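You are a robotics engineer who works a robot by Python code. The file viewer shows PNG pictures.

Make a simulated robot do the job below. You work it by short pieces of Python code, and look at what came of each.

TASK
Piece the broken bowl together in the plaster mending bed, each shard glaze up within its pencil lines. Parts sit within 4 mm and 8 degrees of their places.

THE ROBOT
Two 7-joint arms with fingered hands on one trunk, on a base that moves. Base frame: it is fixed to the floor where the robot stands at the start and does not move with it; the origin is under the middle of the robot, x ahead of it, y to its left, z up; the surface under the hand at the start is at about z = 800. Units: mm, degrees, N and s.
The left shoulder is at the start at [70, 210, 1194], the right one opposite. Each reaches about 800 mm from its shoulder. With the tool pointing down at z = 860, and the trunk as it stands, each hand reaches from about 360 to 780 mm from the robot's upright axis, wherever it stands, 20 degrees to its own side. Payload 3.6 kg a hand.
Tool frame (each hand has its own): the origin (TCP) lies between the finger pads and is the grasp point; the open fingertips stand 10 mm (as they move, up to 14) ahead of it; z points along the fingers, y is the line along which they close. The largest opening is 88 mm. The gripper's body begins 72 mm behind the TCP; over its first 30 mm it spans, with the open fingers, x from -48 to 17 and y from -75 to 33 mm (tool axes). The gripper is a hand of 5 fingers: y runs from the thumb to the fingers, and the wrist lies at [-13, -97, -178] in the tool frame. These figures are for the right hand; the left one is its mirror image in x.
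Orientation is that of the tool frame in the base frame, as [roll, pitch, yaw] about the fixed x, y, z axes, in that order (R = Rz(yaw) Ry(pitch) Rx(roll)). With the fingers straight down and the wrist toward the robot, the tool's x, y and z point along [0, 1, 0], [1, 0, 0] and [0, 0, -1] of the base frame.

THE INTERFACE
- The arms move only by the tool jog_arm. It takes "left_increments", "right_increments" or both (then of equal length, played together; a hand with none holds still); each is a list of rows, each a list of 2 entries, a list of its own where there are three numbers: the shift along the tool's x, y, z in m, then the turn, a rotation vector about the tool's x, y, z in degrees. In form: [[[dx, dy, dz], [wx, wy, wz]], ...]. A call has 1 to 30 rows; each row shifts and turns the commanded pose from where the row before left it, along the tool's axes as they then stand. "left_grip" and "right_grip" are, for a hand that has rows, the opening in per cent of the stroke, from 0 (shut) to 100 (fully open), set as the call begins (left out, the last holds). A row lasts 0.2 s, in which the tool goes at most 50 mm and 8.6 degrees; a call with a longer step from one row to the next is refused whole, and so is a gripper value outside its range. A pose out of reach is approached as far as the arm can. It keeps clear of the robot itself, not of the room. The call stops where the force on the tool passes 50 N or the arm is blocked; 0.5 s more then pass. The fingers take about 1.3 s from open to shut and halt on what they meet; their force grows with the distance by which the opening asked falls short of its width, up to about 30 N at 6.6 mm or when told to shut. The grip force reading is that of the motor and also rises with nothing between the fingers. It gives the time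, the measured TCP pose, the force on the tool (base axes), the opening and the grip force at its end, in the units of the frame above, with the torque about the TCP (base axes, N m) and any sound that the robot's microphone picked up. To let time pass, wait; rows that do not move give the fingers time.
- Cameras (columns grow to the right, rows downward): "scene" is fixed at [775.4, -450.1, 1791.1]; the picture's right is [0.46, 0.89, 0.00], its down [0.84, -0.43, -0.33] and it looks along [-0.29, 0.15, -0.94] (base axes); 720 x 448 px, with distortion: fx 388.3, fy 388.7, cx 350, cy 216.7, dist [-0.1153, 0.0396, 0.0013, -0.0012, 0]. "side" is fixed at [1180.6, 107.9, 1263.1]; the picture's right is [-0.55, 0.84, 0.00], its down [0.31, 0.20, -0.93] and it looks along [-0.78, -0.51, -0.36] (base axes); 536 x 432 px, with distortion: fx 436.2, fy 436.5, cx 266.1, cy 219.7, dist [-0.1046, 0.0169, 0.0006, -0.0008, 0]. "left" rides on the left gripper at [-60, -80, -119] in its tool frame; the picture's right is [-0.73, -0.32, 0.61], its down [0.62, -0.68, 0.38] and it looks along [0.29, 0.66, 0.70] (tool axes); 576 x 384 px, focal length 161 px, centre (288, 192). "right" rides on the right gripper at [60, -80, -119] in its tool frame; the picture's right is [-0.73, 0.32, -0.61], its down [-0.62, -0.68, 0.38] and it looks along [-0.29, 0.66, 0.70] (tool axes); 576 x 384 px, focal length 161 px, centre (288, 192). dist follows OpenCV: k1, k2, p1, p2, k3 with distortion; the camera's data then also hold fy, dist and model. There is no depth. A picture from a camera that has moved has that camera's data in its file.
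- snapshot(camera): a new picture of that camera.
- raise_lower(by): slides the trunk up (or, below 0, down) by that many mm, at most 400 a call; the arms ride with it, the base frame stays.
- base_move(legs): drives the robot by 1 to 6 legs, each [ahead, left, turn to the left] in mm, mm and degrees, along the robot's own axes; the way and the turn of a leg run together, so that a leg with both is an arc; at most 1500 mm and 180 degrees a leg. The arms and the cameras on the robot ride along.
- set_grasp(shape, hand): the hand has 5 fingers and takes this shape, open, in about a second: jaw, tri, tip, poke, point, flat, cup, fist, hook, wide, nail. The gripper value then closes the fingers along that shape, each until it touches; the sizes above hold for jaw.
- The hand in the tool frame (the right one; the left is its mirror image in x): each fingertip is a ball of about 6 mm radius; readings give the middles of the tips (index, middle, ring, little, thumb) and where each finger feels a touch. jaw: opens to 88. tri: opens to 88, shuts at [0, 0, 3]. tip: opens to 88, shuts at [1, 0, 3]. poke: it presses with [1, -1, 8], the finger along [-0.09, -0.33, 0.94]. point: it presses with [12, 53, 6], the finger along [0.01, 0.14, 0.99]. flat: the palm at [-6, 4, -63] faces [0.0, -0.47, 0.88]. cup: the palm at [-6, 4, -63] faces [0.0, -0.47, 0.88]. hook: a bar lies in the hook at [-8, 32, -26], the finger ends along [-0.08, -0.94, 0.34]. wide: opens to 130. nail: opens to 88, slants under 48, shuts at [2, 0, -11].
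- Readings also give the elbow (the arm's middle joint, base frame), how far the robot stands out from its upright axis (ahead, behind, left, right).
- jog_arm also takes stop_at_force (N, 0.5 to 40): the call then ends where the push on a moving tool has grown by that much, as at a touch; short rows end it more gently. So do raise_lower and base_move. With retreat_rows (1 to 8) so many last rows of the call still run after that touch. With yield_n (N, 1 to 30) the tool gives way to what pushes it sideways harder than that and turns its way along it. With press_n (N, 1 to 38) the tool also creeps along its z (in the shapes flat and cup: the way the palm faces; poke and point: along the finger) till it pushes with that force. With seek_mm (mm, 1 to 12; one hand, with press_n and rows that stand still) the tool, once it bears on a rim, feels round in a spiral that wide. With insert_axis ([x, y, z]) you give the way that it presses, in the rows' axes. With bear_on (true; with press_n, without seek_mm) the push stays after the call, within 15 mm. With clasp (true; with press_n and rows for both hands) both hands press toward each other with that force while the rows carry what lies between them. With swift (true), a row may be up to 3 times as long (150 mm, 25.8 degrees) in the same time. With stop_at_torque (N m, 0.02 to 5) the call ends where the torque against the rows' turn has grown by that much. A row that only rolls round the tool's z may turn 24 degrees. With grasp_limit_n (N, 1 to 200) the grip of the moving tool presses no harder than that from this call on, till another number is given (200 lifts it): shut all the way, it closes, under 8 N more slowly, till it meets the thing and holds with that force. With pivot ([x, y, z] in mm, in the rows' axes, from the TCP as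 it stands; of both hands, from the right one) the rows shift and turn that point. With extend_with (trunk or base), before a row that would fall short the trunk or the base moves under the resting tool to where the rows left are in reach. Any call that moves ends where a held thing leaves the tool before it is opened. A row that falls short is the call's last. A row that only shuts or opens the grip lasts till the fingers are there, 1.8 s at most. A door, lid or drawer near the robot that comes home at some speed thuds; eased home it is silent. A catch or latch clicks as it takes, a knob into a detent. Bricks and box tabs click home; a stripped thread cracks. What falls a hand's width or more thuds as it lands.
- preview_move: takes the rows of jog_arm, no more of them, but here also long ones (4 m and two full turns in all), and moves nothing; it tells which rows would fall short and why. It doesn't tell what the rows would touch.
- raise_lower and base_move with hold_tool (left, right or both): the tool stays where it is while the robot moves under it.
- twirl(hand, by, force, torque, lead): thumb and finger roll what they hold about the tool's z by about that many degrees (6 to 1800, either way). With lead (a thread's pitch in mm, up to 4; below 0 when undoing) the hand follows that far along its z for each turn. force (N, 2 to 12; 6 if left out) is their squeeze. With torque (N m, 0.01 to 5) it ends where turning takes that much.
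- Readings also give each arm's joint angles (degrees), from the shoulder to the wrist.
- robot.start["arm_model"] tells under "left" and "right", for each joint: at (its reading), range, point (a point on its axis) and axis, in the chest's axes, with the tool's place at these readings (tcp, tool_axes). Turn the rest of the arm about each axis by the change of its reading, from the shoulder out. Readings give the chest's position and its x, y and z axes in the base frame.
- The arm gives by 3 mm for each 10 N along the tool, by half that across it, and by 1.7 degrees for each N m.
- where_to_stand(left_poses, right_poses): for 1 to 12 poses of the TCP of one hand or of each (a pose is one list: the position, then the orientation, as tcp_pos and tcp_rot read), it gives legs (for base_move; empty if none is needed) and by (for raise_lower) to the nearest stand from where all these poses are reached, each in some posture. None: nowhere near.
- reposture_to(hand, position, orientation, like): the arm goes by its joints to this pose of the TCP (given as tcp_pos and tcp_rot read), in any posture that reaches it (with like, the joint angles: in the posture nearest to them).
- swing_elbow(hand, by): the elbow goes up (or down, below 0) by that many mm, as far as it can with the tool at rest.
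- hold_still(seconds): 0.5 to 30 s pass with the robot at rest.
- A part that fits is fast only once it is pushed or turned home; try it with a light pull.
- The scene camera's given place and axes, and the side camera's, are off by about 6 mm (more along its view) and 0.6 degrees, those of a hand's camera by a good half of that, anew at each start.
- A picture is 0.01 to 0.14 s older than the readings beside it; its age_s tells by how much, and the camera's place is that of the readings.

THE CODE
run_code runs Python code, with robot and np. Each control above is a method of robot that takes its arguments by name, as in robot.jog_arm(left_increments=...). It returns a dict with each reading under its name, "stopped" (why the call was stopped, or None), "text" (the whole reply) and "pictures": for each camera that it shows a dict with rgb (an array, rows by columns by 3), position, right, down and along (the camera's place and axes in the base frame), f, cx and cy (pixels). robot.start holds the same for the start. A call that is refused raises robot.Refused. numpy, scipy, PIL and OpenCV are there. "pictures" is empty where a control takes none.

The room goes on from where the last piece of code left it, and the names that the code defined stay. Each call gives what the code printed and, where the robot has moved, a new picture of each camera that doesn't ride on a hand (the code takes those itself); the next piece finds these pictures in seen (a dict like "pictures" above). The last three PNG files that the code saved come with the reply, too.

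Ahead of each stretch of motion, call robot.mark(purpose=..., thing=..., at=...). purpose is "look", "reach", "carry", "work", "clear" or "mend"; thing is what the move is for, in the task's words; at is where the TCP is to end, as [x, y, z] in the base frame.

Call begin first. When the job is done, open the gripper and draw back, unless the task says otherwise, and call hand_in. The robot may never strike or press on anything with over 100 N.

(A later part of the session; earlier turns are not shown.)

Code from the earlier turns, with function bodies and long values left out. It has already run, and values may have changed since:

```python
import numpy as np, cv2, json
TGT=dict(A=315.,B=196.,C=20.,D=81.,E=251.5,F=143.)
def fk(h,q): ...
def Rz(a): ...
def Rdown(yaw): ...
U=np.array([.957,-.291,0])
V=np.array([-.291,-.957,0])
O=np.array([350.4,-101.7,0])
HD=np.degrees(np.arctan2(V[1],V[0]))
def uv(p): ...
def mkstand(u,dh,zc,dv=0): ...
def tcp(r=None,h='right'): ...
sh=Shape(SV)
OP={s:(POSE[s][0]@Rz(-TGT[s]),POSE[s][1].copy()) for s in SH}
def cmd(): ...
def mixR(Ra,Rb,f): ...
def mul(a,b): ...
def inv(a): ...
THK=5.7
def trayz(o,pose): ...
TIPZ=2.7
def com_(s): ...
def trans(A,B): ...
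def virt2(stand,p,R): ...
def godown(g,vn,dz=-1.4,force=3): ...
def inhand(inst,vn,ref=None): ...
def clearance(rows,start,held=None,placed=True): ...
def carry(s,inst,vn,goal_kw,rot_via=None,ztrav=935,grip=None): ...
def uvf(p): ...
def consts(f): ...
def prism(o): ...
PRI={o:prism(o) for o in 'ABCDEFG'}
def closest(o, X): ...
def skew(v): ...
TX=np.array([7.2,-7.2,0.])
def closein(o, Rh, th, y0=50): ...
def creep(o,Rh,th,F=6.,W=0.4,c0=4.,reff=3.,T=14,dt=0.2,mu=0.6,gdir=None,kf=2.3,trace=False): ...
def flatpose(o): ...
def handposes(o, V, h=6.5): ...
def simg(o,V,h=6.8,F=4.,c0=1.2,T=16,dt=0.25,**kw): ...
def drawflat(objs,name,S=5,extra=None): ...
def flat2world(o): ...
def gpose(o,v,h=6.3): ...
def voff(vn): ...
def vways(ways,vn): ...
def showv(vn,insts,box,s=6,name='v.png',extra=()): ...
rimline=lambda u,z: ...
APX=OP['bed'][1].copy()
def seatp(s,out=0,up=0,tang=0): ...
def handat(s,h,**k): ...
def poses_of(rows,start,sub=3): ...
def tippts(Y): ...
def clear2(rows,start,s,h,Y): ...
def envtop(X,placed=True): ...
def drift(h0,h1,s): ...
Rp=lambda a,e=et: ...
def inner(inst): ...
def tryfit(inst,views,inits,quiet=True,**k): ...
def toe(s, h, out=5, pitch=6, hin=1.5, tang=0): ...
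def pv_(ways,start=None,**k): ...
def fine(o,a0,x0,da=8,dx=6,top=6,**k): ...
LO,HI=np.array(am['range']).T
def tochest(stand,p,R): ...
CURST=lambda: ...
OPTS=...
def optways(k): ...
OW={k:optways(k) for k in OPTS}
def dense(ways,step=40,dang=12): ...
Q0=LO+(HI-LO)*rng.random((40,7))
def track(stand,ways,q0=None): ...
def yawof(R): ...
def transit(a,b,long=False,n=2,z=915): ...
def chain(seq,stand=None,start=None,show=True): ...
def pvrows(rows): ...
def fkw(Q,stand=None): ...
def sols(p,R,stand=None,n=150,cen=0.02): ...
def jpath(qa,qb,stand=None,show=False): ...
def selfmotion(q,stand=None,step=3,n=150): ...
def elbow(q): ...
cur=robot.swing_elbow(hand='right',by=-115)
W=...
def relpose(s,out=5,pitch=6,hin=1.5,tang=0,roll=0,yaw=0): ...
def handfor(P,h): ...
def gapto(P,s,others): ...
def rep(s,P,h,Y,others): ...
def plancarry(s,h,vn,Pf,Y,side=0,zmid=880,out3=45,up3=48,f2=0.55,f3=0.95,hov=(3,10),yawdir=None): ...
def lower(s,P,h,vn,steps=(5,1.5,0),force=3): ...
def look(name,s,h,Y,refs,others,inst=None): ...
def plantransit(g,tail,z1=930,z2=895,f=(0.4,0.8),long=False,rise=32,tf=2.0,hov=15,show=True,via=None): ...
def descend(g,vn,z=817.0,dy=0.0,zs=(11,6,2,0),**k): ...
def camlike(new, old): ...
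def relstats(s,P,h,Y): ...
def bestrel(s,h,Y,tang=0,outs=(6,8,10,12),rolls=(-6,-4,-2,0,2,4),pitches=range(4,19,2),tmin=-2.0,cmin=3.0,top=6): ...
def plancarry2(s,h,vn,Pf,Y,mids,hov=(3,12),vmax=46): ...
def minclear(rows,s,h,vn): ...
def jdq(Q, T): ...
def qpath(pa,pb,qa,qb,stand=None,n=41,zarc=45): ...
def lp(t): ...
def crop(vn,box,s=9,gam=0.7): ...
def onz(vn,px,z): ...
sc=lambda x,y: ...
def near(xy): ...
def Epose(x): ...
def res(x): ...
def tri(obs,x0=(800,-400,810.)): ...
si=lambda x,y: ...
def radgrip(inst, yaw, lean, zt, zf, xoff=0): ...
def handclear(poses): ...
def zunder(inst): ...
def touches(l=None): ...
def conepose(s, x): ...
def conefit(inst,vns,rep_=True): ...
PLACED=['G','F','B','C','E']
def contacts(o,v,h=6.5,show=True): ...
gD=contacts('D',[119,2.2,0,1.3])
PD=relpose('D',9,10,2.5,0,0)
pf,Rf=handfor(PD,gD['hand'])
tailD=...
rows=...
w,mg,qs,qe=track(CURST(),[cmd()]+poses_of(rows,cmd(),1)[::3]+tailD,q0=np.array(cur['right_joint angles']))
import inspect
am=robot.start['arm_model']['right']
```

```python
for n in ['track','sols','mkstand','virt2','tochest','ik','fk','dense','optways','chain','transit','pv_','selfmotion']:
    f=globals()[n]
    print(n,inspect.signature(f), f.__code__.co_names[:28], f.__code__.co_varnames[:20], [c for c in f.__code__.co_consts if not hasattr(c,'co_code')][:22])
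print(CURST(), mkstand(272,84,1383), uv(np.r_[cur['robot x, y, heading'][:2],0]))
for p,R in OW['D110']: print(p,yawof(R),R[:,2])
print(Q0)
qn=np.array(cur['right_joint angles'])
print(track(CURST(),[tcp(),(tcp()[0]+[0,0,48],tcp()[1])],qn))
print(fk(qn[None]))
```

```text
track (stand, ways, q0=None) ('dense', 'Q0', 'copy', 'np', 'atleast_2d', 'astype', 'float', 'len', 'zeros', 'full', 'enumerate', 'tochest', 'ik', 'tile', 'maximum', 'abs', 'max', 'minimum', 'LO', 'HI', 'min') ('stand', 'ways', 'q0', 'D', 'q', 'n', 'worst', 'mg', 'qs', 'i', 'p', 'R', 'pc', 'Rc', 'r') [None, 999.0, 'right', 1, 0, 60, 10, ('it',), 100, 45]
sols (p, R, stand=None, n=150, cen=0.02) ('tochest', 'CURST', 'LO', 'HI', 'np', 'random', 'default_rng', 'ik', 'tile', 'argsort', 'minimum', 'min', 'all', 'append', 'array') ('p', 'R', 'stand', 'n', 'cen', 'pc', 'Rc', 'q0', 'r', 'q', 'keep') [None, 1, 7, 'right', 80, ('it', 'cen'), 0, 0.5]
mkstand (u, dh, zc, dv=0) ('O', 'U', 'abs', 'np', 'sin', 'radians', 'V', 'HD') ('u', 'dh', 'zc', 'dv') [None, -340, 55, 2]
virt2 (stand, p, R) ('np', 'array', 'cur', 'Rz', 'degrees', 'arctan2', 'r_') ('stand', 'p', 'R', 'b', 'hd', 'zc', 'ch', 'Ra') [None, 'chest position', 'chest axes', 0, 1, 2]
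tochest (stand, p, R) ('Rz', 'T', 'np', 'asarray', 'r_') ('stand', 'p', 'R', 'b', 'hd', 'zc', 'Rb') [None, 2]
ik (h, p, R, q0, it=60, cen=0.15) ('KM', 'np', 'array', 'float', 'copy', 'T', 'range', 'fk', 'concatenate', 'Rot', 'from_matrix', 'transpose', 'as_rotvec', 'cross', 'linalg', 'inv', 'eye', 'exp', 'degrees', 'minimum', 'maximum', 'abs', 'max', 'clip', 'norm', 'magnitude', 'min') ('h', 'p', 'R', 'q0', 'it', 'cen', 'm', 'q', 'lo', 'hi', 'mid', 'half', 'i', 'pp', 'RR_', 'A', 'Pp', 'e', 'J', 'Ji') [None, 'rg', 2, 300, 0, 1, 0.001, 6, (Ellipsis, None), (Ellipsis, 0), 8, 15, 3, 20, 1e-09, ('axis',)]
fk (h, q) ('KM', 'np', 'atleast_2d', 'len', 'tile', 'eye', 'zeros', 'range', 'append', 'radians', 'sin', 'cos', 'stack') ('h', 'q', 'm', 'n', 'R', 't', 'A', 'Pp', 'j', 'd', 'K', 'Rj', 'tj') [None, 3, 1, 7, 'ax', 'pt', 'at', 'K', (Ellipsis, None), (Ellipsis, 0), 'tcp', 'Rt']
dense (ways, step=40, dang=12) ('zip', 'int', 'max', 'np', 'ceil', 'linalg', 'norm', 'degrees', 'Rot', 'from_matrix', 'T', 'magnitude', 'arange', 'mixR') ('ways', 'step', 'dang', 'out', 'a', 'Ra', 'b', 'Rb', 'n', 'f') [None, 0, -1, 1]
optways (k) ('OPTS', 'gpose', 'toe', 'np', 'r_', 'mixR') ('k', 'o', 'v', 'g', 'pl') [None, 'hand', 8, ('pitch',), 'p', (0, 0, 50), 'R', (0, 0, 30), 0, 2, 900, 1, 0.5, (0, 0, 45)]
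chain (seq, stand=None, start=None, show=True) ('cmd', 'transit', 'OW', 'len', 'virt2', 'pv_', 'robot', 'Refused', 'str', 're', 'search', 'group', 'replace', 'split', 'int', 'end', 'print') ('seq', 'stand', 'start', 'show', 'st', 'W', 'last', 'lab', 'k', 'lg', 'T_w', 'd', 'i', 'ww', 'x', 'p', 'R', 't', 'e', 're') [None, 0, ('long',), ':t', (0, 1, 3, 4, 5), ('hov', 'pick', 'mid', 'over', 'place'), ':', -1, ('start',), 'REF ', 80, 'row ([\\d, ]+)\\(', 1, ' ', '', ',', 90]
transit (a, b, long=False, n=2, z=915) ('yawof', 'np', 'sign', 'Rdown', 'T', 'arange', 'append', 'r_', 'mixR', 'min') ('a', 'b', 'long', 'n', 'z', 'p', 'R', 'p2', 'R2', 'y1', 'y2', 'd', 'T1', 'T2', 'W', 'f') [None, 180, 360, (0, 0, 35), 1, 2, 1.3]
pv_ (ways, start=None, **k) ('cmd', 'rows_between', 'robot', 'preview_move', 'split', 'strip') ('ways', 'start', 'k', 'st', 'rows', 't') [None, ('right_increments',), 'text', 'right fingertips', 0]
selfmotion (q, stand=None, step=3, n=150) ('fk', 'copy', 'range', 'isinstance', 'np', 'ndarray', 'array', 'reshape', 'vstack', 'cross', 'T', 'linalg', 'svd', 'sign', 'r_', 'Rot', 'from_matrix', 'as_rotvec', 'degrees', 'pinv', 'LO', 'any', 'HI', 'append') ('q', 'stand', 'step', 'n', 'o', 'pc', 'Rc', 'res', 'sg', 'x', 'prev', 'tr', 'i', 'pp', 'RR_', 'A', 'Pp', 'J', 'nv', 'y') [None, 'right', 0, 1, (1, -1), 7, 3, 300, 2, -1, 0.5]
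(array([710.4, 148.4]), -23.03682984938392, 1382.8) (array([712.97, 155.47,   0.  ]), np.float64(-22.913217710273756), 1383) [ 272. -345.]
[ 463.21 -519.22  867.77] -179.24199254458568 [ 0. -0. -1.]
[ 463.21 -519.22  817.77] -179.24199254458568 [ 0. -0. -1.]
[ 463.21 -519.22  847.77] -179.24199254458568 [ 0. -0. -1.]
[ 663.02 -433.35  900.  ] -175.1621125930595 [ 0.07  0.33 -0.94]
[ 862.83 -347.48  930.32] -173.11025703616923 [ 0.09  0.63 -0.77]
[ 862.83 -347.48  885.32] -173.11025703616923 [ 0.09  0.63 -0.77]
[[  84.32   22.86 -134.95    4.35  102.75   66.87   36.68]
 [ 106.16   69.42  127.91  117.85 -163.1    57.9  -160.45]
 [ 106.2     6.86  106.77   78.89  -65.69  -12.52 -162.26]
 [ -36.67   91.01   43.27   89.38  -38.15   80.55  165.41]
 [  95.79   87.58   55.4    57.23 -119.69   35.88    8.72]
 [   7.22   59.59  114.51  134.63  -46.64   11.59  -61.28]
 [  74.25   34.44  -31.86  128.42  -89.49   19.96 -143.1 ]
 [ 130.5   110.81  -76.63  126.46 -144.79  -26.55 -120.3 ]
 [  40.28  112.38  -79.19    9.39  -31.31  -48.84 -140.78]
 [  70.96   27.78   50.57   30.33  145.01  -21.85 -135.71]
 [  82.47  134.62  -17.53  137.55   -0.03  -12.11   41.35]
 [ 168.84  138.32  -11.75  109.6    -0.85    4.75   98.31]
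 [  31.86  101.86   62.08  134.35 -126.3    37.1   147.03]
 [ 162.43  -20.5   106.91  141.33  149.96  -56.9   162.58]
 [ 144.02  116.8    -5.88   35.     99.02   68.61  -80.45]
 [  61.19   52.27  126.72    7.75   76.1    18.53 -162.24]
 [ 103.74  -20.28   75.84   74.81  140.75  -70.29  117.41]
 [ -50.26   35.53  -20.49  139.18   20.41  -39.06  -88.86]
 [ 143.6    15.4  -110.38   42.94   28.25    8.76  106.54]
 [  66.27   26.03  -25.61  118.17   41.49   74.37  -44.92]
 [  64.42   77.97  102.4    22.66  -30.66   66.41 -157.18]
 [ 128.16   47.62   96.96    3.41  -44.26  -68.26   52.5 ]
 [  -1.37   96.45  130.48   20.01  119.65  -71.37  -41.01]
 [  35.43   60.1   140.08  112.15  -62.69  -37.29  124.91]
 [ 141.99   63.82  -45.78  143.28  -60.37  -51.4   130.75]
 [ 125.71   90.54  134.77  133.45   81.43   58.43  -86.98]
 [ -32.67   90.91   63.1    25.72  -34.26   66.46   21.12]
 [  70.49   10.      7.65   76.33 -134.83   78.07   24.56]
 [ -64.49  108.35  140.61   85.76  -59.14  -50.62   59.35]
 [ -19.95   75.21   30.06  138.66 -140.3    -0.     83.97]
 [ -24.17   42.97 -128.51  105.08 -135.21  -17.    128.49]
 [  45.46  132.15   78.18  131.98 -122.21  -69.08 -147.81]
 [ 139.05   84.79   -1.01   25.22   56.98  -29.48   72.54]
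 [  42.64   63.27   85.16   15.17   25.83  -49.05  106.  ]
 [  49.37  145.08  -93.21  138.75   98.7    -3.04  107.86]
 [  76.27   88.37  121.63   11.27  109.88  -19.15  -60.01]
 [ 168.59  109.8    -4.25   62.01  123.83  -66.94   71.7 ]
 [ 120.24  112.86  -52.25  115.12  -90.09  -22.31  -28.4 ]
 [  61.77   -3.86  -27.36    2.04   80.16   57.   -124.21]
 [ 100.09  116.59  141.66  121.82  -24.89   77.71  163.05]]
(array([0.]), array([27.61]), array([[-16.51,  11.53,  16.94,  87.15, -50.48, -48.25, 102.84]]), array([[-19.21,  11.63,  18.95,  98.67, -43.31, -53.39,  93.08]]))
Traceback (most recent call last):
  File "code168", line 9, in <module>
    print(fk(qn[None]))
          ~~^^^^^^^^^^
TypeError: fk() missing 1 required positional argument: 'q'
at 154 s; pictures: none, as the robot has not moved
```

```python
hD=inv(gD['hand'])
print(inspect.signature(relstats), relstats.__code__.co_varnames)
bestrel('D',hD,gD['Y'],outs=(6,8,10,12,14),pitches=range(4,23,2))
for v in ([-113,2,0,1.0],[-116,0,0,1.0],[-92,-6,0,0]):
    g=contacts('A',v)
    print(v, g['p'], yawof(g['R']))
    bestrel('A',inv(g['hand']),g['Y'],outs=(6,8,10,12,14),pitches=range(4,23,2))
print(TX,TIPZ)
print({k:PRI[k].shape if hasattr(PRI[k],'shape') else type(PRI[k]) for k in PRI})
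print(sh.keys() if isinstance(sh,dict) else sh)
```

```text
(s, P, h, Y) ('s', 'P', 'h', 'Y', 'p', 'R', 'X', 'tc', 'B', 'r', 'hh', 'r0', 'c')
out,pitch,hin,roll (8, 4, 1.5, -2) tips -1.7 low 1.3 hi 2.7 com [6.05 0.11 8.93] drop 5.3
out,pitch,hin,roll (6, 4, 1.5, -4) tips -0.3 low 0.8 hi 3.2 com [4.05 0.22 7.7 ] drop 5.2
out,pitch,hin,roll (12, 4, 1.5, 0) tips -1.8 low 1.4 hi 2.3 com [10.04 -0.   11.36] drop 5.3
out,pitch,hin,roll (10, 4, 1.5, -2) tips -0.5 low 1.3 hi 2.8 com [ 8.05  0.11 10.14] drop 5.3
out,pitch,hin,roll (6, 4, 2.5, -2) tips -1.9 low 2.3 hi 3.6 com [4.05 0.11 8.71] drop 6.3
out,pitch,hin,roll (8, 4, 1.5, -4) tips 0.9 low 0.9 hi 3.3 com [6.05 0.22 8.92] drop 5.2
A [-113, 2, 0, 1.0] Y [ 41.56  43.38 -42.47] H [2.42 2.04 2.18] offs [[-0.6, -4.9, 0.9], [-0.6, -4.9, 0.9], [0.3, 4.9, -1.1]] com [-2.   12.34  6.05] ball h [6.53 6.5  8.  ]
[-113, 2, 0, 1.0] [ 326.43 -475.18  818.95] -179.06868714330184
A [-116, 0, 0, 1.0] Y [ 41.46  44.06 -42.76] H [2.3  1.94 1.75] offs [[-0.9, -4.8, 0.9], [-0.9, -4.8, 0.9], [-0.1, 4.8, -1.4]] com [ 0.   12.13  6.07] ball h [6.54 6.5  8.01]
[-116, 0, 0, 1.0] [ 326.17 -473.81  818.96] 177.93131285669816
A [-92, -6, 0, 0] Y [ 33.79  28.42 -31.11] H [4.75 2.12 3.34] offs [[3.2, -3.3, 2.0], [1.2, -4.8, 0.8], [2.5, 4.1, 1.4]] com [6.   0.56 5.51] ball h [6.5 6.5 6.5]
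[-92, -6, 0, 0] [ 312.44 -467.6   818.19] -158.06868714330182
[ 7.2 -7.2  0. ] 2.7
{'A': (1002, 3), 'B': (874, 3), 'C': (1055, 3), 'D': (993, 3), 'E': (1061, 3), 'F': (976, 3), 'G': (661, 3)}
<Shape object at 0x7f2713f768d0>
at 154 s; pictures: none, as the robot has not moved
```

```python
from PIL import Image, ImageDraw
def topdraw(items,name='t.png',s=5,cen=None,half=105):
    cen=APX[:2] if cen is None else np.asarray(cen)
    im=Image.new('RGB',(2*half*s,2*half*s),'white'); d=ImageDraw.Draw(im)
    def xy(P): 
        P=np.atleast_2d(P); return np.c_[(P[:,0]-cen[0]+half)*s,(half-(P[:,1]-cen[1]))*s]
    a=np.linspace(0,2*np.pi,200); 
    d.line([tuple(x) for x in xy(np.c_[APX[0]+80*np.cos(a),APX[1]+80*np.sin(a)])],fill='gray')
    for it in items:
        if it[0]=='pts':
            for x in xy(it[1]): d.ellipse([x[0]-1,x[1]-1,x[0]+1,x[1]+1],fill=it[2])
        elif it[0]=='ball':
            for x in xy(it[1]): d.ellipse([x[0]-6*s,x[1]-6*s,x[0]+6*s,x[1]+6*s],outline=it[2],width=2)
    im.save(name)
def shpts(s,P): return PRI[s]@P[0].T+P[1]
def tipsat(P,h,Y):
    R,p=handfor(P,h) if handfor(P,h)[0].shape==(3,3) else handfor(P,h)[::-1]
    return np.c_[TX,Y,np.full(3,TIPZ)]@R.T+p
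print([type(x) for x in handfor(relpose('D',8,4,1.5,0,-2),hD)],[x.shape for x in handfor(relpose('D',8,4,1.5,0,-2),hD)])
items=[('pts',shpts(k,OP[k+'@b']),'black') for k in PLACED]
PD=relpose('D',8,4,1.5,0,-2)
items+=[('pts',shpts('D',PD),'blue'),('ball',tipsat(PD,hD,gD['Y']),'blue')]
gA=contacts('A',[-113,2,0,1.0]); PA=relpose('A',9,8,2,0,0)
items+=[('pts',shpts('A',PA),'red'),('ball',tipsat(PA,inv(gA['hand']),gA['Y']),'red')]
gA2=contacts('A',[-92,-6,0,0])
items+=[('ball',tipsat(PA,inv(gA2['hand']),gA2['Y']),'orange')]
topdraw(items,s=4)
```

```text
[<class 'numpy.ndarray'>, <class 'numpy.ndarray'>] [(3,), (3, 3)]
A [-113, 2, 0, 1.0] Y [ 41.56  43.38 -42.47] H [2.42 2.04 2.18] offs [[-0.6, -4.9, 0.9], [-0.6, -4.9, 0.9], [0.3, 4.9, -1.1]] com [-2.   12.34  6.05] ball h [6.53 6.5  8.  ]
A [-92, -6, 0, 0] Y [ 33.79  28.42 -31.11] H [4.75 2.12 3.34] offs [[3.2, -3.3, 2.0], [1.2, -4.8, 0.8], [2.5, 4.1, 1.4]] com [6.   0.56 5.51] ball h [6.5 6.5 6.5]
at 154 s; pictures: t.png
```

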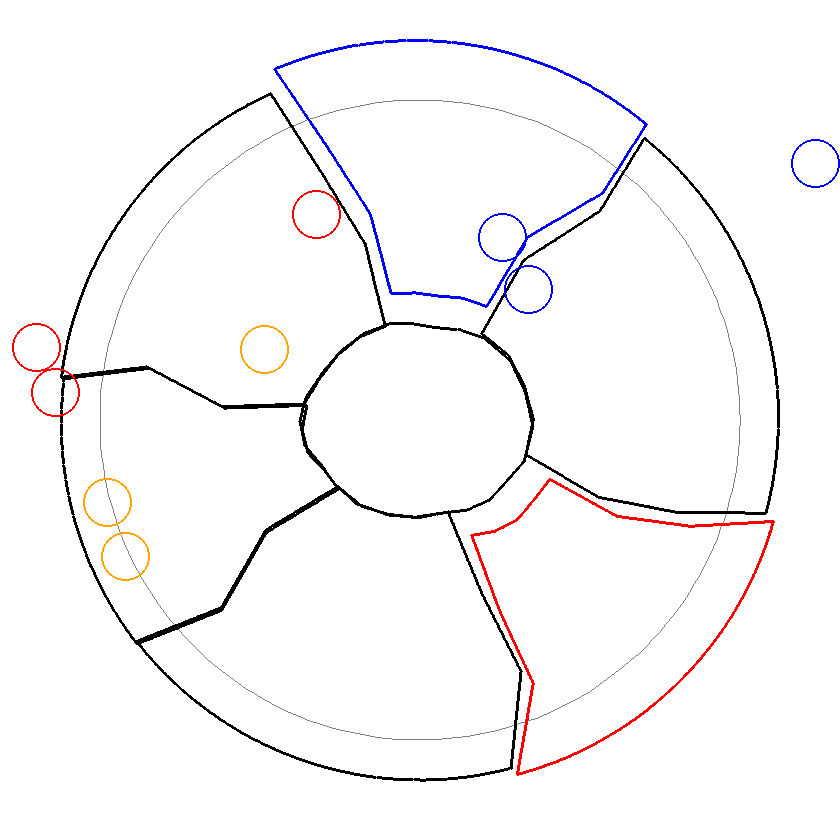

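```python
def hof(s,g): return mul(inv((g['R'],g['p'])),OP[s])
hD=hof('D',gD); print(hD, inv(gD['hand']))
print('D');bestrel('D',hD,gD['Y'],outs=(6,8,10,12,14),pitches=range(4,23,2))
for v in ([-113,2,0,1.0],[-116,0,0,1.0],[-92,-6,0,0]):
    g=contacts('A',v)
    bestrel('A',hof('A',g),g['Y'],outs=(6,8,10,12,14),pitches=range(4,23,2))
def tipsat(P,h,Y):
    p,R=handfor(P,h)
    return np.c_[TX,Y,np.full(3,TIPZ)]@R.T+p
items=[('pts',shpts(k,OP[k+'@b']),'black') for k in PLACED]
PD=relpose('D',9,10,2,0,0)
items+=[('pts',shpts('D',PD),'blue'),('ball',tipsat(PD,hD,gD['Y']),'blue')]
items+=[('pts',shpts('A',PA),'red'),('ball',tipsat(PA,hof('A',gA),gA['Y']),'red')]
items+=[('ball',tipsat(PA,hof('A',gA2),gA2['Y']),'orange')]
topdraw(items,s=4)
```

```text
(array([[ 0.36, -0.81, -0.46],
       [-0.93, -0.26, -0.27],
       [ 0.1 ,  0.52, -0.85]]), array([60.69, 45.05,  4.15])) (array([[ 0.36, -0.93,  0.1 ],
       [-0.81, -0.26,  0.52],
       [-0.46, -0.27, -0.85]]), array([19.36, 58.92, 43.41]))
D
out,pitch,hin,roll (12, 12, 2.5, 4) tips -1.9 low 2.0 hi 4.8 com [ 5.61 -0.22 17.08] drop 13.7
out,pitch,hin,roll (14, 12, 2.5, 4) tips -1.7 low 2.1 hi 4.9 com [ 7.61 -0.22 18.29] drop 13.7
out,pitch,hin,roll (14, 14, 1.5, 4) tips -2.0 low 1.1 hi 4.0 com [ 6.4  -0.22 18.37] drop 14.5
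out,pitch,hin,roll (12, 14, 2.5, 4) tips -1.2 low 2.0 hi 4.9 com [ 4.4  -0.22 18.15] drop 15.5
out,pitch,hin,roll (14, 14, 2.5, 4) tips -1.0 low 2.1 hi 5.0 com [ 6.4  -0.22 19.37] drop 15.5
out,pitch,hin,roll (12, 16, 1.5, 4) tips -1.5 low 1.0 hi 4.0 com [ 3.16 -0.22 18.19] drop 16.3
A [-113, 2, 0, 1.0] Y [ 41.56  43.38 -42.47] H [2.42 2.04 2.18] offs [[-0.6, -4.9, 0.9], [-0.6, -4.9, 0.9], [0.3, 4.9, -1.1]] com [-2.   12.34  6.05] ball h [6.53 6.5  8.  ]
out,pitch,hin,roll (14, 6, 2.5, -6) tips -1.9 low 1.5 hi 4.9 com [11.15  0.3  14.66] drop 7.9
out,pitch,hin,roll (8, 8, 2.5, -6) tips -1.4 low 1.4 hi 4.7 com [ 4.09  0.3  12.21] drop 9.7
out,pitch,hin,roll (10, 8, 2.5, -6) tips -1.2 low 1.5 hi 4.8 com [ 6.09  0.3  13.42] drop 9.7
out,pitch,hin,roll (12, 8, 2.5, -6) tips -1.1 low 1.5 hi 4.9 com [ 8.09  0.3  14.64] drop 9.7
out,pitch,hin,roll (14, 8, 2.5, -6) tips -0.9 low 1.6 hi 5.0 com [10.09  0.3  15.85] drop 9.7
out,pitch,hin,roll (10, 10, 2.5, -4) tips -1.5 low 2.0 hi 4.4 com [ 4.94  0.2  14.62] drop 11.6
A [-116, 0, 0, 1.0] Y [ 41.46  44.06 -42.76] H [2.3  1.94 1.75] offs [[-0.9, -4.8, 0.9], [-0.9, -4.8, 0.9], [-0.1, 4.8, -1.4]] com [ 0.   12.13  6.07] ball h [6.54 6.5  8.01]
out,pitch,hin,roll (10, 8, 2.5, -6) tips -1.9 low 1.5 hi 4.8 com [ 6.09  0.3  13.42] drop 9.7
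out,pitch,hin,roll (12, 8, 2.5, -6) tips -1.7 low 1.5 hi 4.9 com [ 8.09  0.3  14.64] drop 9.7
out,pitch,hin,roll (14, 8, 2.5, -6) tips -1.6 low 1.6 hi 5.0 com [10.09  0.3  15.85] drop 9.7
out,pitch,hin,roll (10, 10, 2.5, -6) tips -1.1 low 1.5 hi 4.9 com [ 4.98  0.3  14.58] drop 11.6
out,pitch,hin,roll (14, 10, 2.5, -4) tips -1.9 low 2.1 hi 4.6 com [ 8.94  0.2  17.05] drop 11.6
out,pitch,hin,roll (12, 10, 2.5, -6) tips -0.9 low 1.6 hi 5.0 com [ 6.98  0.3  15.79] drop 11.6
A [-92, -6, 0, 0] Y [ 33.79  28.42 -31.11] H [4.75 2.12 3.34] offs [[3.2, -3.3, 2.0], [1.2, -4.8, 0.8], [2.5, 4.1, 1.4]] com [6.   0.56 5.51] ball h [6.5 6.5 6.5]
out,pitch,hin,roll (14, 8, 2.5, -4) tips -1.7 low 2.1 hi 4.5 com [10.05  0.2  15.89] drop 9.8
out,pitch,hin,roll (10, 10, 3.5, 0) tips -1.8 low 3.2 hi 4.5 com [ 4.88 -0.   15.69] drop 12.7
out,pitch,hin,roll (12, 10, 3.5, 0) tips -1.7 low 3.2 hi 4.6 com [ 6.88 -0.   16.91] drop 12.7
out,pitch,hin,roll (10, 10, 3.5, -2) tips -1.7 low 3.5 hi 5.0 com [ 4.91  0.1  15.66] drop 12.7
out,pitch,hin,roll (14, 10, 2.5, -2) tips -1.3 low 2.6 hi 4.1 com [ 8.91  0.1  17.09] drop 11.7
out,pitch,hin,roll (14, 10, 3.5, 0) tips -1.5 low 3.3 hi 4.6 com [ 8.88 -0.   18.12] drop 12.7
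at 154 s; pictures: t.png
```

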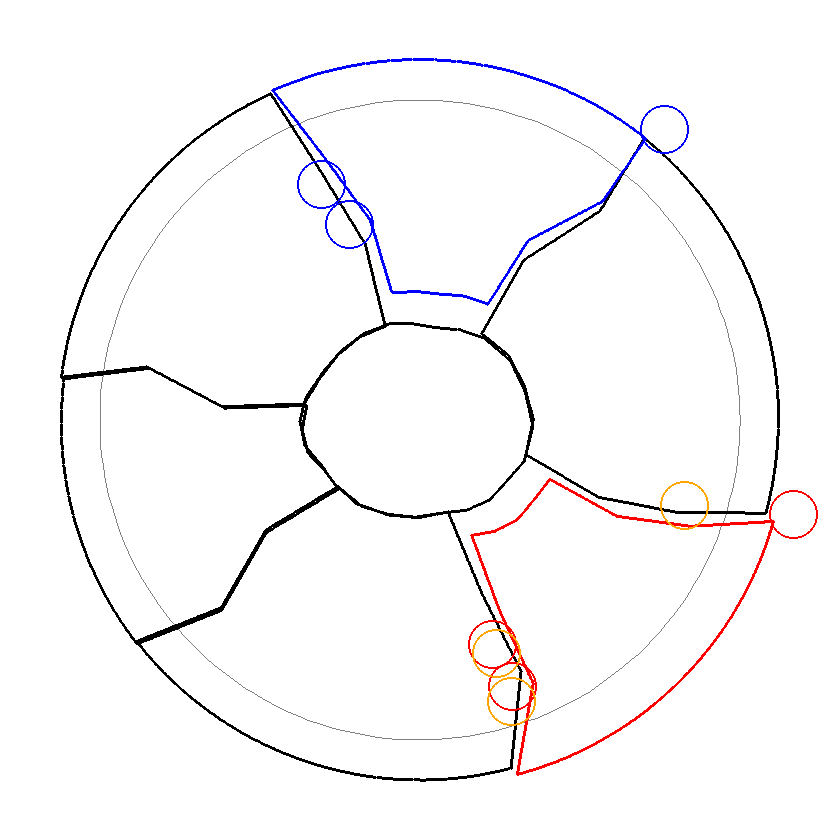

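```python
G={}
for s,vs in (('D',[[119,2.2,0,1.3],[-61,-2,0,0],[-61,0,0,0],[-61,2,0,0],[-65,0,0,0],[-58,0,0,0],[-68,2,0,0],[-68,0,0,0]]),('A',[[-113,2,0,1.0],[67,-2,0,0],[67,0,0,0],[64,0,0,0],[60,-2,0,0],[120,6,0,0],[120,2,0,0],[-60,-2,0,0],[-60,-6,0,0]])):
    for v in vs:
        try:
            g=contacts(s,v); G[(s,v[0],v[1])]=g
        except Exception as e: print(s,v,e)
def traydraw(s,gs,name='t.png'):
    P=shpts(s,OP[s]); items=[('pts',P,'black'),('ball',(OP[s][0]@com_(s)+OP[s][1])[None] if False else P.mean(0)[None],'gray')]
    cols=['red','blue','green','orange','purple']
    for g,c in zip(gs,cols): items.append(('ball',np.c_[TX,g['Y'],np.full(3,TIPZ)]@g['R'].T+g['p'],c))
    topdraw(items,name,s=5,cen=P.mean(0)[:2],half=70)
traydraw('D',[G[('D',119,2.2)],G[('D',-61,-2)],G[('D',-68,2)]],'tD.png')
traydraw('A',[G[('A',-113,2)],G[('A',67,-2)],G[('A',120,6)],G[('A',-60,-6)]],'tA.png')
```

```text
D [119, 2.2, 0, 1.3] Y [ 43.91  45.69 -44.8 ] H [2.97 4.64 1.45] offs [[-0.6, -4.6, 1.8], [-0.6, -4.6, 1.8], [-0.0, 4.8, -1.5]] com [-2.2  10.7   5.98] ball h [6.54 6.5  8.55]
D [-61, -2, 0, 0] Y [ 42.45  42.95 -42.7 ] H [0.91 6.48 3.83] offs [[-2.2, -3.8, -2.3], [3.7, -3.3, 0.2], [0.6, 4.7, 1.7]] com [ 2.   -8.5   5.19] ball h [6.5 6.5 6.5]
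D [-61, 0, 0, 0] Y [ 41.11  44.94 -43.03] H [0.3  5.96 4.06] offs [[-2.4, -3.7, -2.4], [3.0, -4.0, 0.1], [0.6, 4.7, 1.7]] com [-0.   -8.58  5.19] ball h [6.5 6.5 6.5]
D [-61, 2, 0, 0] Y [ 40.    46.13 -43.07] H [-0.28  4.8   4.29] offs [[-2.7, -3.6, -2.2], [1.5, -4.7, -0.6], [0.6, 4.7, 1.7]] com [-2.   -8.38  5.19] ball h [6.5 6.5 6.5]
D [-65, 0, 0, 0] Y [ 43.45  42.33 -42.89] H [1.41 6.53 4.34] offs [[-2.5, -3.7, -2.3], [3.5, -3.6, 0.3], [0.9, 4.6, 1.7]] com [-0.   -8.07  5.19] ball h [6.5 6.5 6.5]
D [-58, 0, 0, 0] Y [ 39.86  45.83 -42.85] H [-0.43  4.35  3.86] offs [[-2.5, -3.8, -2.0], [1.1, -4.8, -1.0], [0.3, 4.7, 1.7]] com [-0.   -8.58  5.19] ball h [6.5 6.5 6.5]
D [-68, 2, 0, 0] Y [ 44.03  42.57 -43.3 ] H [1.65 6.5  4.79] offs [[-2.7, -3.5, -2.3], [3.3, -3.8, 0.3], [1.1, 4.6, 1.7]] com [-2.   -7.57  5.19] ball h [6.5 6.5 6.5]
D [-68, 0, 0, 0] Y [ 45.28  40.66 -42.97] H [2.34 6.44 4.55] offs [[-2.6, -3.6, -2.3], [3.3, -3.8, 0.3], [1.1, 4.6, 1.7]] com [-0.   -7.74  5.19] ball h [6.5 6.5 6.5]
A [-113, 2, 0, 1.0] Y [ 41.56  43.38 -42.47] H [2.42 2.04 2.18] offs [[-0.6, -4.9, 0.9], [-0.6, -4.9, 0.9], [0.3, 4.9, -1.1]] com [-2.   12.34  6.05] ball h [6.53 6.5  8.  ]
A [67, -2, 0, 0] Y [ 39.32  40.57 -39.94] H [6.72 0.94 2.25] offs [[-4.3, -2.4, 0.7], [2.7, -3.5, -2.3], [0.6, 4.9, 0.8]] com [ 2.   -9.76  5.51] ball h [6.5 6.5 6.5]
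A [67, 0, 0, 0] Y [ 36.27  42.73 -39.5 ] H [6.38 1.59 2.19] offs [[-4.3, -2.3, 1.2], [2.5, -3.7, -2.3], [0.6, 4.9, 0.8]] com [ 0.   -9.06  5.51] ball h [6.5 6.5 6.5]
A [64, 0, 0, 0] Y [ 40.2  40.6 -40.4] H [6.92 0.74 2.14] offs [[-4.5, -2.1, 0.6], [2.5, -3.7, -2.3], [0.9, 4.9, 0.8]] com [ 0.   -9.71  5.51] ball h [6.5 6.5 6.5]
A [60, -2, 0, 0] Y [ 44.18  37.1  -40.64] H [ 3.8  -0.79  2.14] offs [[-0.7, -4.8, -1.1], [2.8, -3.8, -1.7], [1.2, 4.8, 0.8]] com [ 2.   -9.99  5.51] ball h [6.5 6.5 6.5]
A [120, 6, 0, 0] Y [ 43.69  41.51 -42.6 ] H [0.66 2.45 4.47] offs [[1.5, -4.7, 0.6], [-0.0, -4.8, 1.4], [-0.6, 4.8, -1.1]] com [-6.   11.49  5.51] ball h [6.5 6.5 6.5]
A [120, 2, 0, 0] Y [ 42.31  41.39 -41.85] H [0.72 2.78 2.89] offs [[1.5, -4.7, 0.6], [-0.0, -4.8, 1.4], [2.0, 4.0, -2.2]] com [-2.   11.37  5.51] ball h [6.5 6.5 6.5]
A [-60, -2, 0, 0] Y [ 38.77  42.29 -40.53] H [0.66 6.24 2.18] offs [[-2.3, -3.8, -2.3], [3.1, -3.9, -0.1], [0.0, 4.8, 1.4]] com [  2.   -10.52   5.51] ball h [6.5 6.5 6.5]
A [-60, -6, 0, 0] Y [ 43.07  33.95 -38.51] H [1.87 6.84 1.85] offs [[-2.1, -3.9, -2.3], [4.7, -1.3, 1.0], [0.0, 4.8, 1.4]] com [ 6.   -8.5   5.51] ball h [6.5 6.5 6.5]
at 154 s; pictures: tD.png, tA.png
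```

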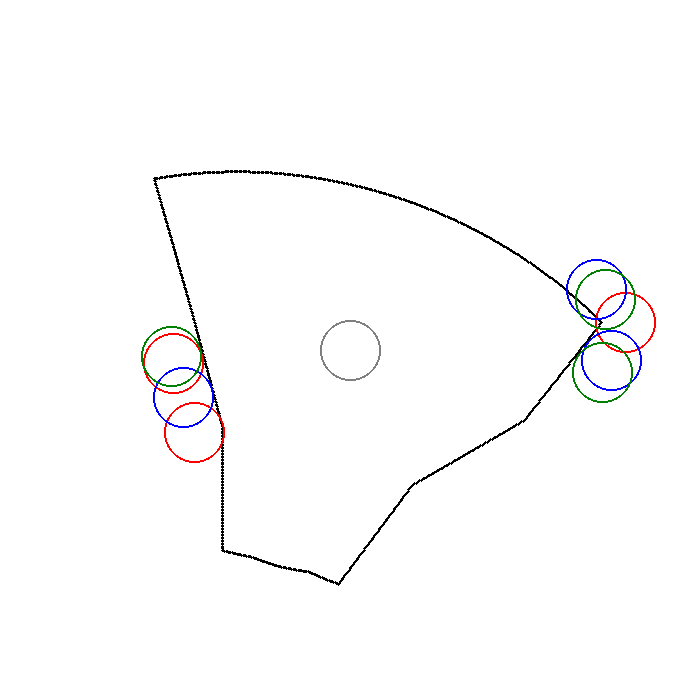

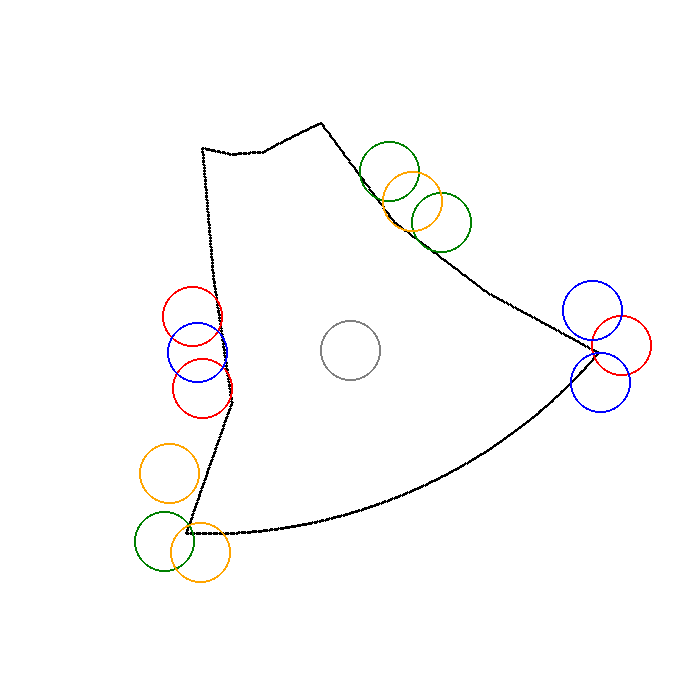

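```python
def carryways(s,g,P,low,over=40):
    h=hof(s,g); pf,Rf=handfor(P,h); Rg=g['R']; pg=g['p']
    n=Rz(TGT[s])@np.array([1.,0,0])
    W=[(pg+[0,0,45],Rg),(pg,Rg),(np.r_[pg[:2],842],Rg),(np.r_[low,842],mixR(Rg,Rdown(yawof(Rf)),0.8) ),
       (np.r_[np.array(low)*0.8+0.2*pf[:2],915],mixR(Rg,Rf,0.6)),(pf+[0,0,over],Rf),(pf,Rf)]
    return W
CAND={}
for key,rp in ((('D',119,2.2),(12,12,2.5,0,4)),(('D',-61,-2),(12,12,2.5,0,4)),(('A',-113,2),(10,8,2.5,0,-6)),(('A',67,-2),(10,8,2.5,0,-6)),(('A',120,6),(10,8,2.5,0,6)),(('A',-60,-2),(10,8,2.5,0,6))):
    s=key[0]; g=G[key]
    print(key); bestrel(s,hof(s,g),g['Y'],outs=(6,8,10,12),rolls=(-8,-6,-4,-2,0,2,4,6,8),pitches=range(4,23,2),top=3)
    CAND[key]=carryways(s,g,relpose(s,*rp),(690,-420) if s=='D' else (690,-470))
import time
t0=time.time()
def evalstand(st,W):
    w,mg,qa,qb=track(st,W)
    ok=w<2
    if not ok.any(): return None
    i=np.argmax(np.where(ok,mg,-99)); return mg[i],qa[i],qb[i]
for key in CAND:
    print(key,evalstand(CURST(),CAND[key]),time.time()-t0)
```

```text
('D', 119, 2.2)
out,pitch,hin,roll (12, 12, 2.5, 4) tips -1.9 low 2.0 hi 4.8 com [ 5.61 -0.22 17.08] drop 13.7
out,pitch,hin,roll (12, 14, 2.5, 4) tips -1.2 low 2.0 hi 4.9 com [ 4.4  -0.22 18.15] drop 15.5
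out,pitch,hin,roll (12, 16, 1.5, 4) tips -1.5 low 1.0 hi 4.0 com [ 3.16 -0.22 18.19] drop 16.3
('D', -61, -2)
out,pitch,hin,roll (8, 8, 2.5, 6) tips -1.9 low 1.4 hi 5.0 com [ 3.91 -0.34 12.37] drop 10.0
out,pitch,hin,roll (12, 10, 2.5, 4) tips -1.9 low 2.0 hi 4.7 com [ 6.78 -0.22 15.96] drop 11.8
out,pitch,hin,roll (12, 12, 1.5, 4) tips -2.0 low 1.0 hi 3.8 com [ 5.61 -0.22 16.08] drop 12.7
('A', -113, 2)
out,pitch,hin,roll (8, 8, 2.5, -6) tips -1.4 low 1.4 hi 4.7 com [ 4.09  0.3  12.21] drop 9.7
out,pitch,hin,roll (10, 8, 2.5, -6) tips -1.2 low 1.5 hi 4.8 com [ 6.09  0.3  13.42] drop 9.7
out,pitch,hin,roll (12, 8, 2.5, -6) tips -1.1 low 1.5 hi 4.9 com [ 8.09  0.3  14.64] drop 9.7
('A', 67, -2)
out,pitch,hin,roll (6, 6, 2.5, -6) tips -1.6 low 1.3 hi 4.6 com [3.15 0.3  9.8 ] drop 7.9
out,pitch,hin,roll (8, 6, 2.5, -6) tips -1.4 low 1.3 hi 4.7 com [ 5.15  0.3  11.02] drop 7.9
out,pitch,hin,roll (10, 6, 2.5, -6) tips -1.2 low 1.4 hi 4.7 com [ 7.15  0.3  12.23] drop 7.9
('A', 120, 6)
out,pitch,hin,roll (10, 12, 2.5, 4) tips -1.9 low 1.2 hi 4.6 com [ 3.67 -0.21 15.87] drop 13.6
out,pitch,hin,roll (12, 12, 2.5, 4) tips -1.7 low 1.3 hi 4.7 com [ 5.67 -0.21 17.08] drop 13.6
out,pitch,hin,roll (12, 14, 2.5, 4) tips -1.2 low 1.1 hi 4.8 com [ 4.48 -0.21 18.15] drop 15.4
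('A', -60, -2)
out,pitch,hin,roll (12, 4, 2.5, 6) tips -2.0 low 1.6 hi 5.0 com [10.01 -0.31 12.44] drop 6.4
out,pitch,hin,roll (8, 6, 2.5, 6) tips -1.3 low 1.3 hi 4.9 com [ 4.98 -0.31 11.24] drop 8.2
out,pitch,hin,roll (10, 6, 2.5, 6) tips -1.2 low 1.3 hi 5.0 com [ 6.98 -0.31 12.45] drop 8.2
('D', 119, 2.2) (np.float64(5.798924778468816), array([  24.4 ,   29.95,  115.21,   53.27,  112.71,   50.  , -122.44]), array([  69.45,    6.07,  132.88,   57.44,   53.51,   75.05, -110.19])) 0.21503591537475586
('D', -61, -2) None 0.4513072967529297
('A', -113, 2) None 0.7157881259918213
('A', 67, -2) None 0.9657361507415771
('A', 120, 6) None 1.2275867462158203
('A', -60, -2) None 1.4650070667266846
at 154 s; pictures: none, as the robot has not moved
```

```python
RES={}
for key in CAND:
    print(key)
    for zc in (1383,1300,1220,1140):
        row=[]
        for u in (-20,60,140,200,272,350,430,510):
            r=evalstand(mkstand(u,84,zc),CAND[key]); RES[(key,u,zc)]=r
            row.append('  . ' if r is None else '%4.0f'%r[0])
        print(zc,' '.join(row))
```

```text
('D', 119, 2.2)
1383   .    .    .    .     5   10   .    . 
1300   .    .    .    .     7   15   18   18
1220   .    .    .    .     8   14   15   19
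1140   .    .    .    .     4   12   15   15
('D', -61, -2)
1383   .    .    .    .    .    .    .    . 
1300   .    .    .    .    .    .    .    . 
1220   .    .    .    .    .    .    .    . 
1140   .    .     1   .    .    .    .    . 
('A', -113, 2)
1383   .    .    11   .    .    .    .    . 
1300   .    12    2    1    1   .    .    . 
1220   .     8    4    5    5    1   .    . 
1140   .     7    5    9   12    7   .    . 
('A', 67, -2)
1383   .    .    .    .    .    .    .    . 
1300   .    .    .    .    .    .    .    . 
1220    9   .    .    .    .    .    .    . 
1140   14    9   .    .    .    .    .    . 
('A', 120, 6)
1383   .    .    .    .    .    .    .    . 
1300   .    .    .    .    .    .    .    . 
1220   .    .    .    .    .    .    .    . 
1140   .    .    .    .    .    .    .    . 
('A', -60, -2)
1383   .    25   23   19   .    .    .    . 
1300    9   12   10   11   13   10   .    . 
1220   12    7    7    6    2    1   .    . 
1140   11    4    6   12    8    2   .    .
at 154 s; pictures: none, as the robot has not moved
```

```python
from scipy.optimize import linprog
def solid(s):
    # edge faces of the shard: PRI (inner surface outline) extruded to the outer surface
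    P=PRI[s]; r=np.hypot(P[:,0],P[:,1]); a=np.arctan(sh.tn)
    n=np.c_[-P[:,0]/r*np.sin(a),-P[:,1]/r*np.sin(a),np.full(len(P),np.cos(a))]
    return P,n
P_,n_=solid('D'); print(P_[:3], sh.tn, (P_[:,2]-np.hypot(P_[:,0],P_[:,1])*sh.tn)[[0,200,400,600]])
W_=shpts('D',OP['D']); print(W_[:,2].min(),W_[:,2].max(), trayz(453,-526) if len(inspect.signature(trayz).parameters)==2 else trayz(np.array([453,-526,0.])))
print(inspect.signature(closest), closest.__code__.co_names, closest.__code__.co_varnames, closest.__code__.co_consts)
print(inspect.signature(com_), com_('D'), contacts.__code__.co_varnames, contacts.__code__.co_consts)
```

```text
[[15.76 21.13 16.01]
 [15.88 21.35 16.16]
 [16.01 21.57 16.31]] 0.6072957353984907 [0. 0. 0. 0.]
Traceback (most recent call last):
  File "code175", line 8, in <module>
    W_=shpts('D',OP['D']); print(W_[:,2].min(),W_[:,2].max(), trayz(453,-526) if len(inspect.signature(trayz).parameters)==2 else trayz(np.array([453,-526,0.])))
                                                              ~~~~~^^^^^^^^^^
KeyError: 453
at 154 s; pictures: none, as the robot has not moved
```

```python
print(W_[:,2].min(),W_[:,2].max(), trayz('D'), trayz('A'))
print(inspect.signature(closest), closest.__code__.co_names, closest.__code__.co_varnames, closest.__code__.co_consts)
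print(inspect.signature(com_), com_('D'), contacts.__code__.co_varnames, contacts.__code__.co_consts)
def geo(s,g,rb=5.0):
    P,n=solid(s); S=np.concatenate([P-n*t for t in np.linspace(0,THK,20)]); T=np.repeat(np.linspace(0,THK,20),len(P))
    Sw=S@OP[s][0].T+OP[s][1]
    B=np.c_[TX,g['Y'],np.full(3,TIPZ)]@g['R'].T+g['p']
    C=[];N=[]
    for b in B:
        d=np.linalg.norm(Sw-b,axis=1); i=d.argmin()
        C.append((Sw[i]-g['p'])@g['R']); N.append((Sw[i]-b)@g['R']/d[i])
        print('   d %.1f below top %.1f  contact height %.1f ball h %.1f'%(d[i],T[i],Sw[i,2]-trayz(s),b[2]-trayz(s)),N[-1])
    return np.array(C),np.array(N)
for key in CAND:
    print(key); geo(key[0],G[key])
```

```text
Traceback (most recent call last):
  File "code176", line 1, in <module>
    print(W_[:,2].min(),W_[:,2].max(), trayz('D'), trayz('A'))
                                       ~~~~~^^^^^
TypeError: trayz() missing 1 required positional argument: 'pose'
at 154 s; pictures: none, as the robot has not moved
```

```python
tz=lambda s: trayz(s,OP[s])
print(W_[:,2].min(),W_[:,2].max(), tz('D'), tz('A'))
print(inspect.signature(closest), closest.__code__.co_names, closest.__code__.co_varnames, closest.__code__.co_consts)
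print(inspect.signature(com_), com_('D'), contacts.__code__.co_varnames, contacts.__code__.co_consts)
def geo(s,g,rb=5.0,show=True):
    P,n=solid(s); S=np.concatenate([P-n*t for t in np.linspace(0,THK,20)]); T=np.repeat(np.linspace(0,THK,20),len(P))
    Sw=S@OP[s][0].T+OP[s][1]
    B=np.c_[TX,g['Y'],np.full(3,TIPZ)]@g['R'].T+g['p']
    C=[];N=[]
    for b in B:
        d=np.linalg.norm(Sw-b,axis=1); i=d.argmin()
        C.append((Sw[i]-g['p'])@g['R']); N.append((Sw[i]-b)@g['R']/d[i])
        if show: print('   d %.1f below top %.1f  contact height %.1f ball h %.1f'%(d[i],T[i],Sw[i,2]-tz(s),b[2]-tz(s)),N[-1])
    return np.array(C),np.array(N)
for key in CAND:
    print(key); geo(key[0],G[key])
```

```text
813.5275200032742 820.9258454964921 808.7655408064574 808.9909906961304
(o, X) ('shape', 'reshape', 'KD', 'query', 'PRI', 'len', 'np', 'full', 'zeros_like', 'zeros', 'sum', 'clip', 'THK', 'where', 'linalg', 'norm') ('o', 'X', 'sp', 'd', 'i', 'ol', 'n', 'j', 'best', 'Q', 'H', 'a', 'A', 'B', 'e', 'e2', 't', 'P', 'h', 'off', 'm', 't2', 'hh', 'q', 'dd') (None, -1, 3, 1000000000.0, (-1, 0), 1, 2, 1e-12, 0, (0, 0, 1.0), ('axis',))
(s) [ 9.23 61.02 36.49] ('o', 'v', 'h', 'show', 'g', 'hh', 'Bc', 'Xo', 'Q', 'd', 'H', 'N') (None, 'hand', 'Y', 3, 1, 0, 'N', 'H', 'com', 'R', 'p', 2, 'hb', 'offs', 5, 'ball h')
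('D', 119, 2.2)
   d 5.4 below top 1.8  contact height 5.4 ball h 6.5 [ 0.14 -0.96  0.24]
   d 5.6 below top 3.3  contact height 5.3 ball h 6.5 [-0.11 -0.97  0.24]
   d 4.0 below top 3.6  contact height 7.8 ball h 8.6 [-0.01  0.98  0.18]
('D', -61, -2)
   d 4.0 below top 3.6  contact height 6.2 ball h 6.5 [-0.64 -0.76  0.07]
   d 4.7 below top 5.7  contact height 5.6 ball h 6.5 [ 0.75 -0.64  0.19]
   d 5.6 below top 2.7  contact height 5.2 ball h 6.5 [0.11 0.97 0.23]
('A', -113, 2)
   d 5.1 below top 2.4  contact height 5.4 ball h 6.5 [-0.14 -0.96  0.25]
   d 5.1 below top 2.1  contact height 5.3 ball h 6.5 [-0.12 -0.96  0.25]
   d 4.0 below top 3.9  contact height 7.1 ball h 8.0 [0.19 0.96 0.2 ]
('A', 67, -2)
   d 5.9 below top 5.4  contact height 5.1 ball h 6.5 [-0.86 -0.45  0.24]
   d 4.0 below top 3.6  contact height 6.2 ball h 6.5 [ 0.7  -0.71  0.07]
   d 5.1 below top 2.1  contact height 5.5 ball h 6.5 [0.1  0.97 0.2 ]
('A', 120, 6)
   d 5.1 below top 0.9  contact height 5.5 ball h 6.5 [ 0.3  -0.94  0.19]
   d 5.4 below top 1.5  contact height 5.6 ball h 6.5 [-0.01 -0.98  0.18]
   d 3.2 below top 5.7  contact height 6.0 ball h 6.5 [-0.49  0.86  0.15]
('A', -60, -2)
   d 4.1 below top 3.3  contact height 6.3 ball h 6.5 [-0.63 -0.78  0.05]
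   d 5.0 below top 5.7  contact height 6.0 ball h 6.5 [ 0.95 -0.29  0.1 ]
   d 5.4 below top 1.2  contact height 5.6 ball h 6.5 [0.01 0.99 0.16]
at 154 s; pictures: none, as the robot has not moved
```

```python
def muneed(g,grav,F=4.0,W=0.48,tors=0.0):
    B=np.c_[TX,g['Y'],np.full(3,TIPZ)]; N=g['N']/np.linalg.norm(g['N'],axis=1)[:,None]; C=B+5*N
    com=g['com_t']
    def feas(mu):
        cols=[];own=[]
        for i in range(3):
            n=N[i]; a=np.cross(n,[0.3,0.1,1]);a/=np.linalg.norm(a);b=np.cross(n,a)
            for t in np.linspace(0,2*np.pi,16,endpoint=False):
                f=n+mu*(np.cos(t)*a+np.sin(t)*b)
                cols.append(np.r_[f,np.cross(C[i]-com,f)]); own.append(i)
        A=np.array(cols).T; own=np.array(own)
        Aeq=np.vstack([A,(own==2)*A[1]]); beq=np.r_[-W*np.asarray(grav),0,0,0,F]
        # each finger bears between 35 and 65 per cent
        Aub=np.vstack([(own==0)*A[1],(own==1)*A[1]]); bub=[-0.35*F,-0.35*F]
        return linprog(np.zeros(len(own)),A_eq=Aeq,b_eq=beq,A_ub=Aub,b_ub=bub,bounds=(0,None)).status==0
    lo,hi=0,2
    if not feas(hi): return 9
    for _ in range(8):
        m=(lo+hi)/2
        if feas(m): hi=m
        else: lo=m
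    return hi
def grade(s,v,rp=(9,8,2.5,0,0),show=True):
    g=contacts(s,v,show=False); h=hof(s,g); g['com_t']=h[0]@com_(s)+h[1]
    pf,Rf=handfor(relpose(s,*rp),h)
    m=(muneed(g,g['R'].T@[0,0,-1.]),muneed(g,Rf.T@[0,0,-1.]))
    if show: print(s,v,'mu %.2f %.2f'%m,'span %.0f'%(g['Y'][:2].max()-g['Y'][2]),'H',g['H'],'com',g['com_t'])
    return g,m
for s,v in (('D',[119,2.2,0,1.3]),('D',[113,-1,0,1.3]),('D',[-61,-2,0,0]),('D',[-80,1,0,0]),('D',[100,0,0,0]),('A',[-113,2,0,1.0]),('A',[-116,0,0,1.0]),('A',[-92,-6,0,0]),('A',[67,-2,0,0]),('A',[-60,-2,0,0]),('A',[-60,0,0,0]),('A',[-57,0,0,0]),('A',[-63,-2,0,0]),('A',[-55,0,0,0]),('A',[-55,2,0,0]),('B',[-95,2,0,0]),('C',[-93,-3,0,0])):
    grade(s,v)
OP['Etmp']=OP['E']; grade('E',[-97,-3,0,0]);
```

```text
D [119, 2.2, 0, 1.3] mu 0.55 0.52 span 90 H [2.97 4.64 1.45] com [-2.2  10.7   5.98]
D [113, -1, 0, 1.3] mu 0.56 0.52 span 92 H [3.67 5.45 2.73] com [1.   9.96 6.03]
D [-61, -2, 0, 0] mu 0.62 0.60 span 86 H [0.91 6.48 3.83] com [ 2.   -8.5   5.19]
D [-80, 1, 0, 0] mu 0.72 0.66 span 90 H [6.55 6.18 5.7 ] com [-1.   -4.57  5.19]
D [100, 0, 0, 0] mu 0.66 0.59 span 89 H [4.57 6.35 6.32] com [0.   4.52 5.19]
A [-113, 2, 0, 1.0] mu 0.34 0.33 span 86 H [2.42 2.04 2.18] com [-2.   12.34  6.05]
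A [-116, 0, 0, 1.0] mu 0.36 0.36 span 87 H [2.3  1.94 1.75] com [-0.   12.13  6.07]
A [-92, -6, 0, 0] mu 0.76 0.70 span 65 H [4.75 2.12 3.34] com [6.   0.56 5.51]
A [67, -2, 0, 0] mu 0.87 0.81 span 81 H [6.72 0.94 2.25] com [ 2.   -9.76  5.51]
A [-60, -2, 0, 0] mu 0.57 0.55 span 83 H [0.66 6.24 2.18] com [  2.   -10.52   5.51]
A [-60, 0, 0, 0] mu 0.64 0.61 span 84 H [0.08 5.07 2.35] com [ -0.   -10.46   5.51]
A [-57, 0, 0, 0] mu 0.52 0.55 span 84 H [-0.58  3.74  2.22] com [  0.   -10.12   5.51]
A [-63, -2, 0, 0] mu 0.70 0.67 span 81 H [1.46 7.4  2.31] com [ 2.   -9.73  5.51]
A [-55, 0, 0, 0] mu 0.73 0.78 span 83 H [-0.98  3.07  2.13] com [-0.   -9.7   5.51]
A [-55, 2, 0, 0] mu 0.73 0.79 span 82 H [-1.42  2.45  2.29] com [-2.   -9.25  5.51]
B [-95, 2, 0, 0] mu 0.63 0.56 span 75 H [3.19 4.46 2.68] com [-2.    1.43  5.73]
C [-93, -3, 0, 0] mu 0.80 0.73 span 90 H [6.61 7.02 6.67] com [ 3.   -1.84  4.73]
E [-97, -3, 0, 0] mu 0.37 0.32 span 88 H [7.18 5.56 5.83] com [3.   4.25 4.82]
at 154 s; pictures: none, as the robot has not moved
```

```python
def pvchain(W,lab,stand=None,n=3):
    st=cmd(); up_=(st[0]+[0,0,48],st[1])
    f=(lambda w:w) if stand is None else (lambda w:virt2(stand,*w))
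    T=transit(up_,f(W[0]),n=n)
    allw=[up_]+T+[f(w) for w in W]; L=['up']+['t%d'%i for i in range(len(T))]+lab
    t=pv_(allw); import re
    m=re.search(r'row ([\d, ]+)\(',t)
    return t.replace('\n',' ')[:230]+(' => '+','.join(L[int(x)-1] for x in m.group(1).replace(',',' ').split()) if m else '')
lab=['hov','pick','lift','low','up','over','place']
PD=relpose('D',12,12,2.5,0,4)
for low in ((690,-420),(690,-380),(700,-450)):
    W=carryways('D',gD,PD,low)
    print(low,pvchain(W,lab))
W=carryways('D',gD,PD,(690,-420))
for u,zc in ((350,1383),(350,1300),(430,1300),(430,1340),(510,1300),(430,1220)):
    print(u,zc,pvchain(W,lab,mkstand(u,84,zc)))
```

```text
Traceback (most recent call last):
  File "code179", line 13, in <module>
    print(low,pvchain(W,lab))
              ~~~~~~~^^^^^^^
  File "code179", line 5, in pvchain
    allw=[up_]+T+[f(w) for w in W]; L=['up']+['t%d'%i for i in range(len(T))]+lab
         ~~~~~^~
TypeError: can only concatenate list (not "tuple") to list
at 154 s; pictures: scene, side
```

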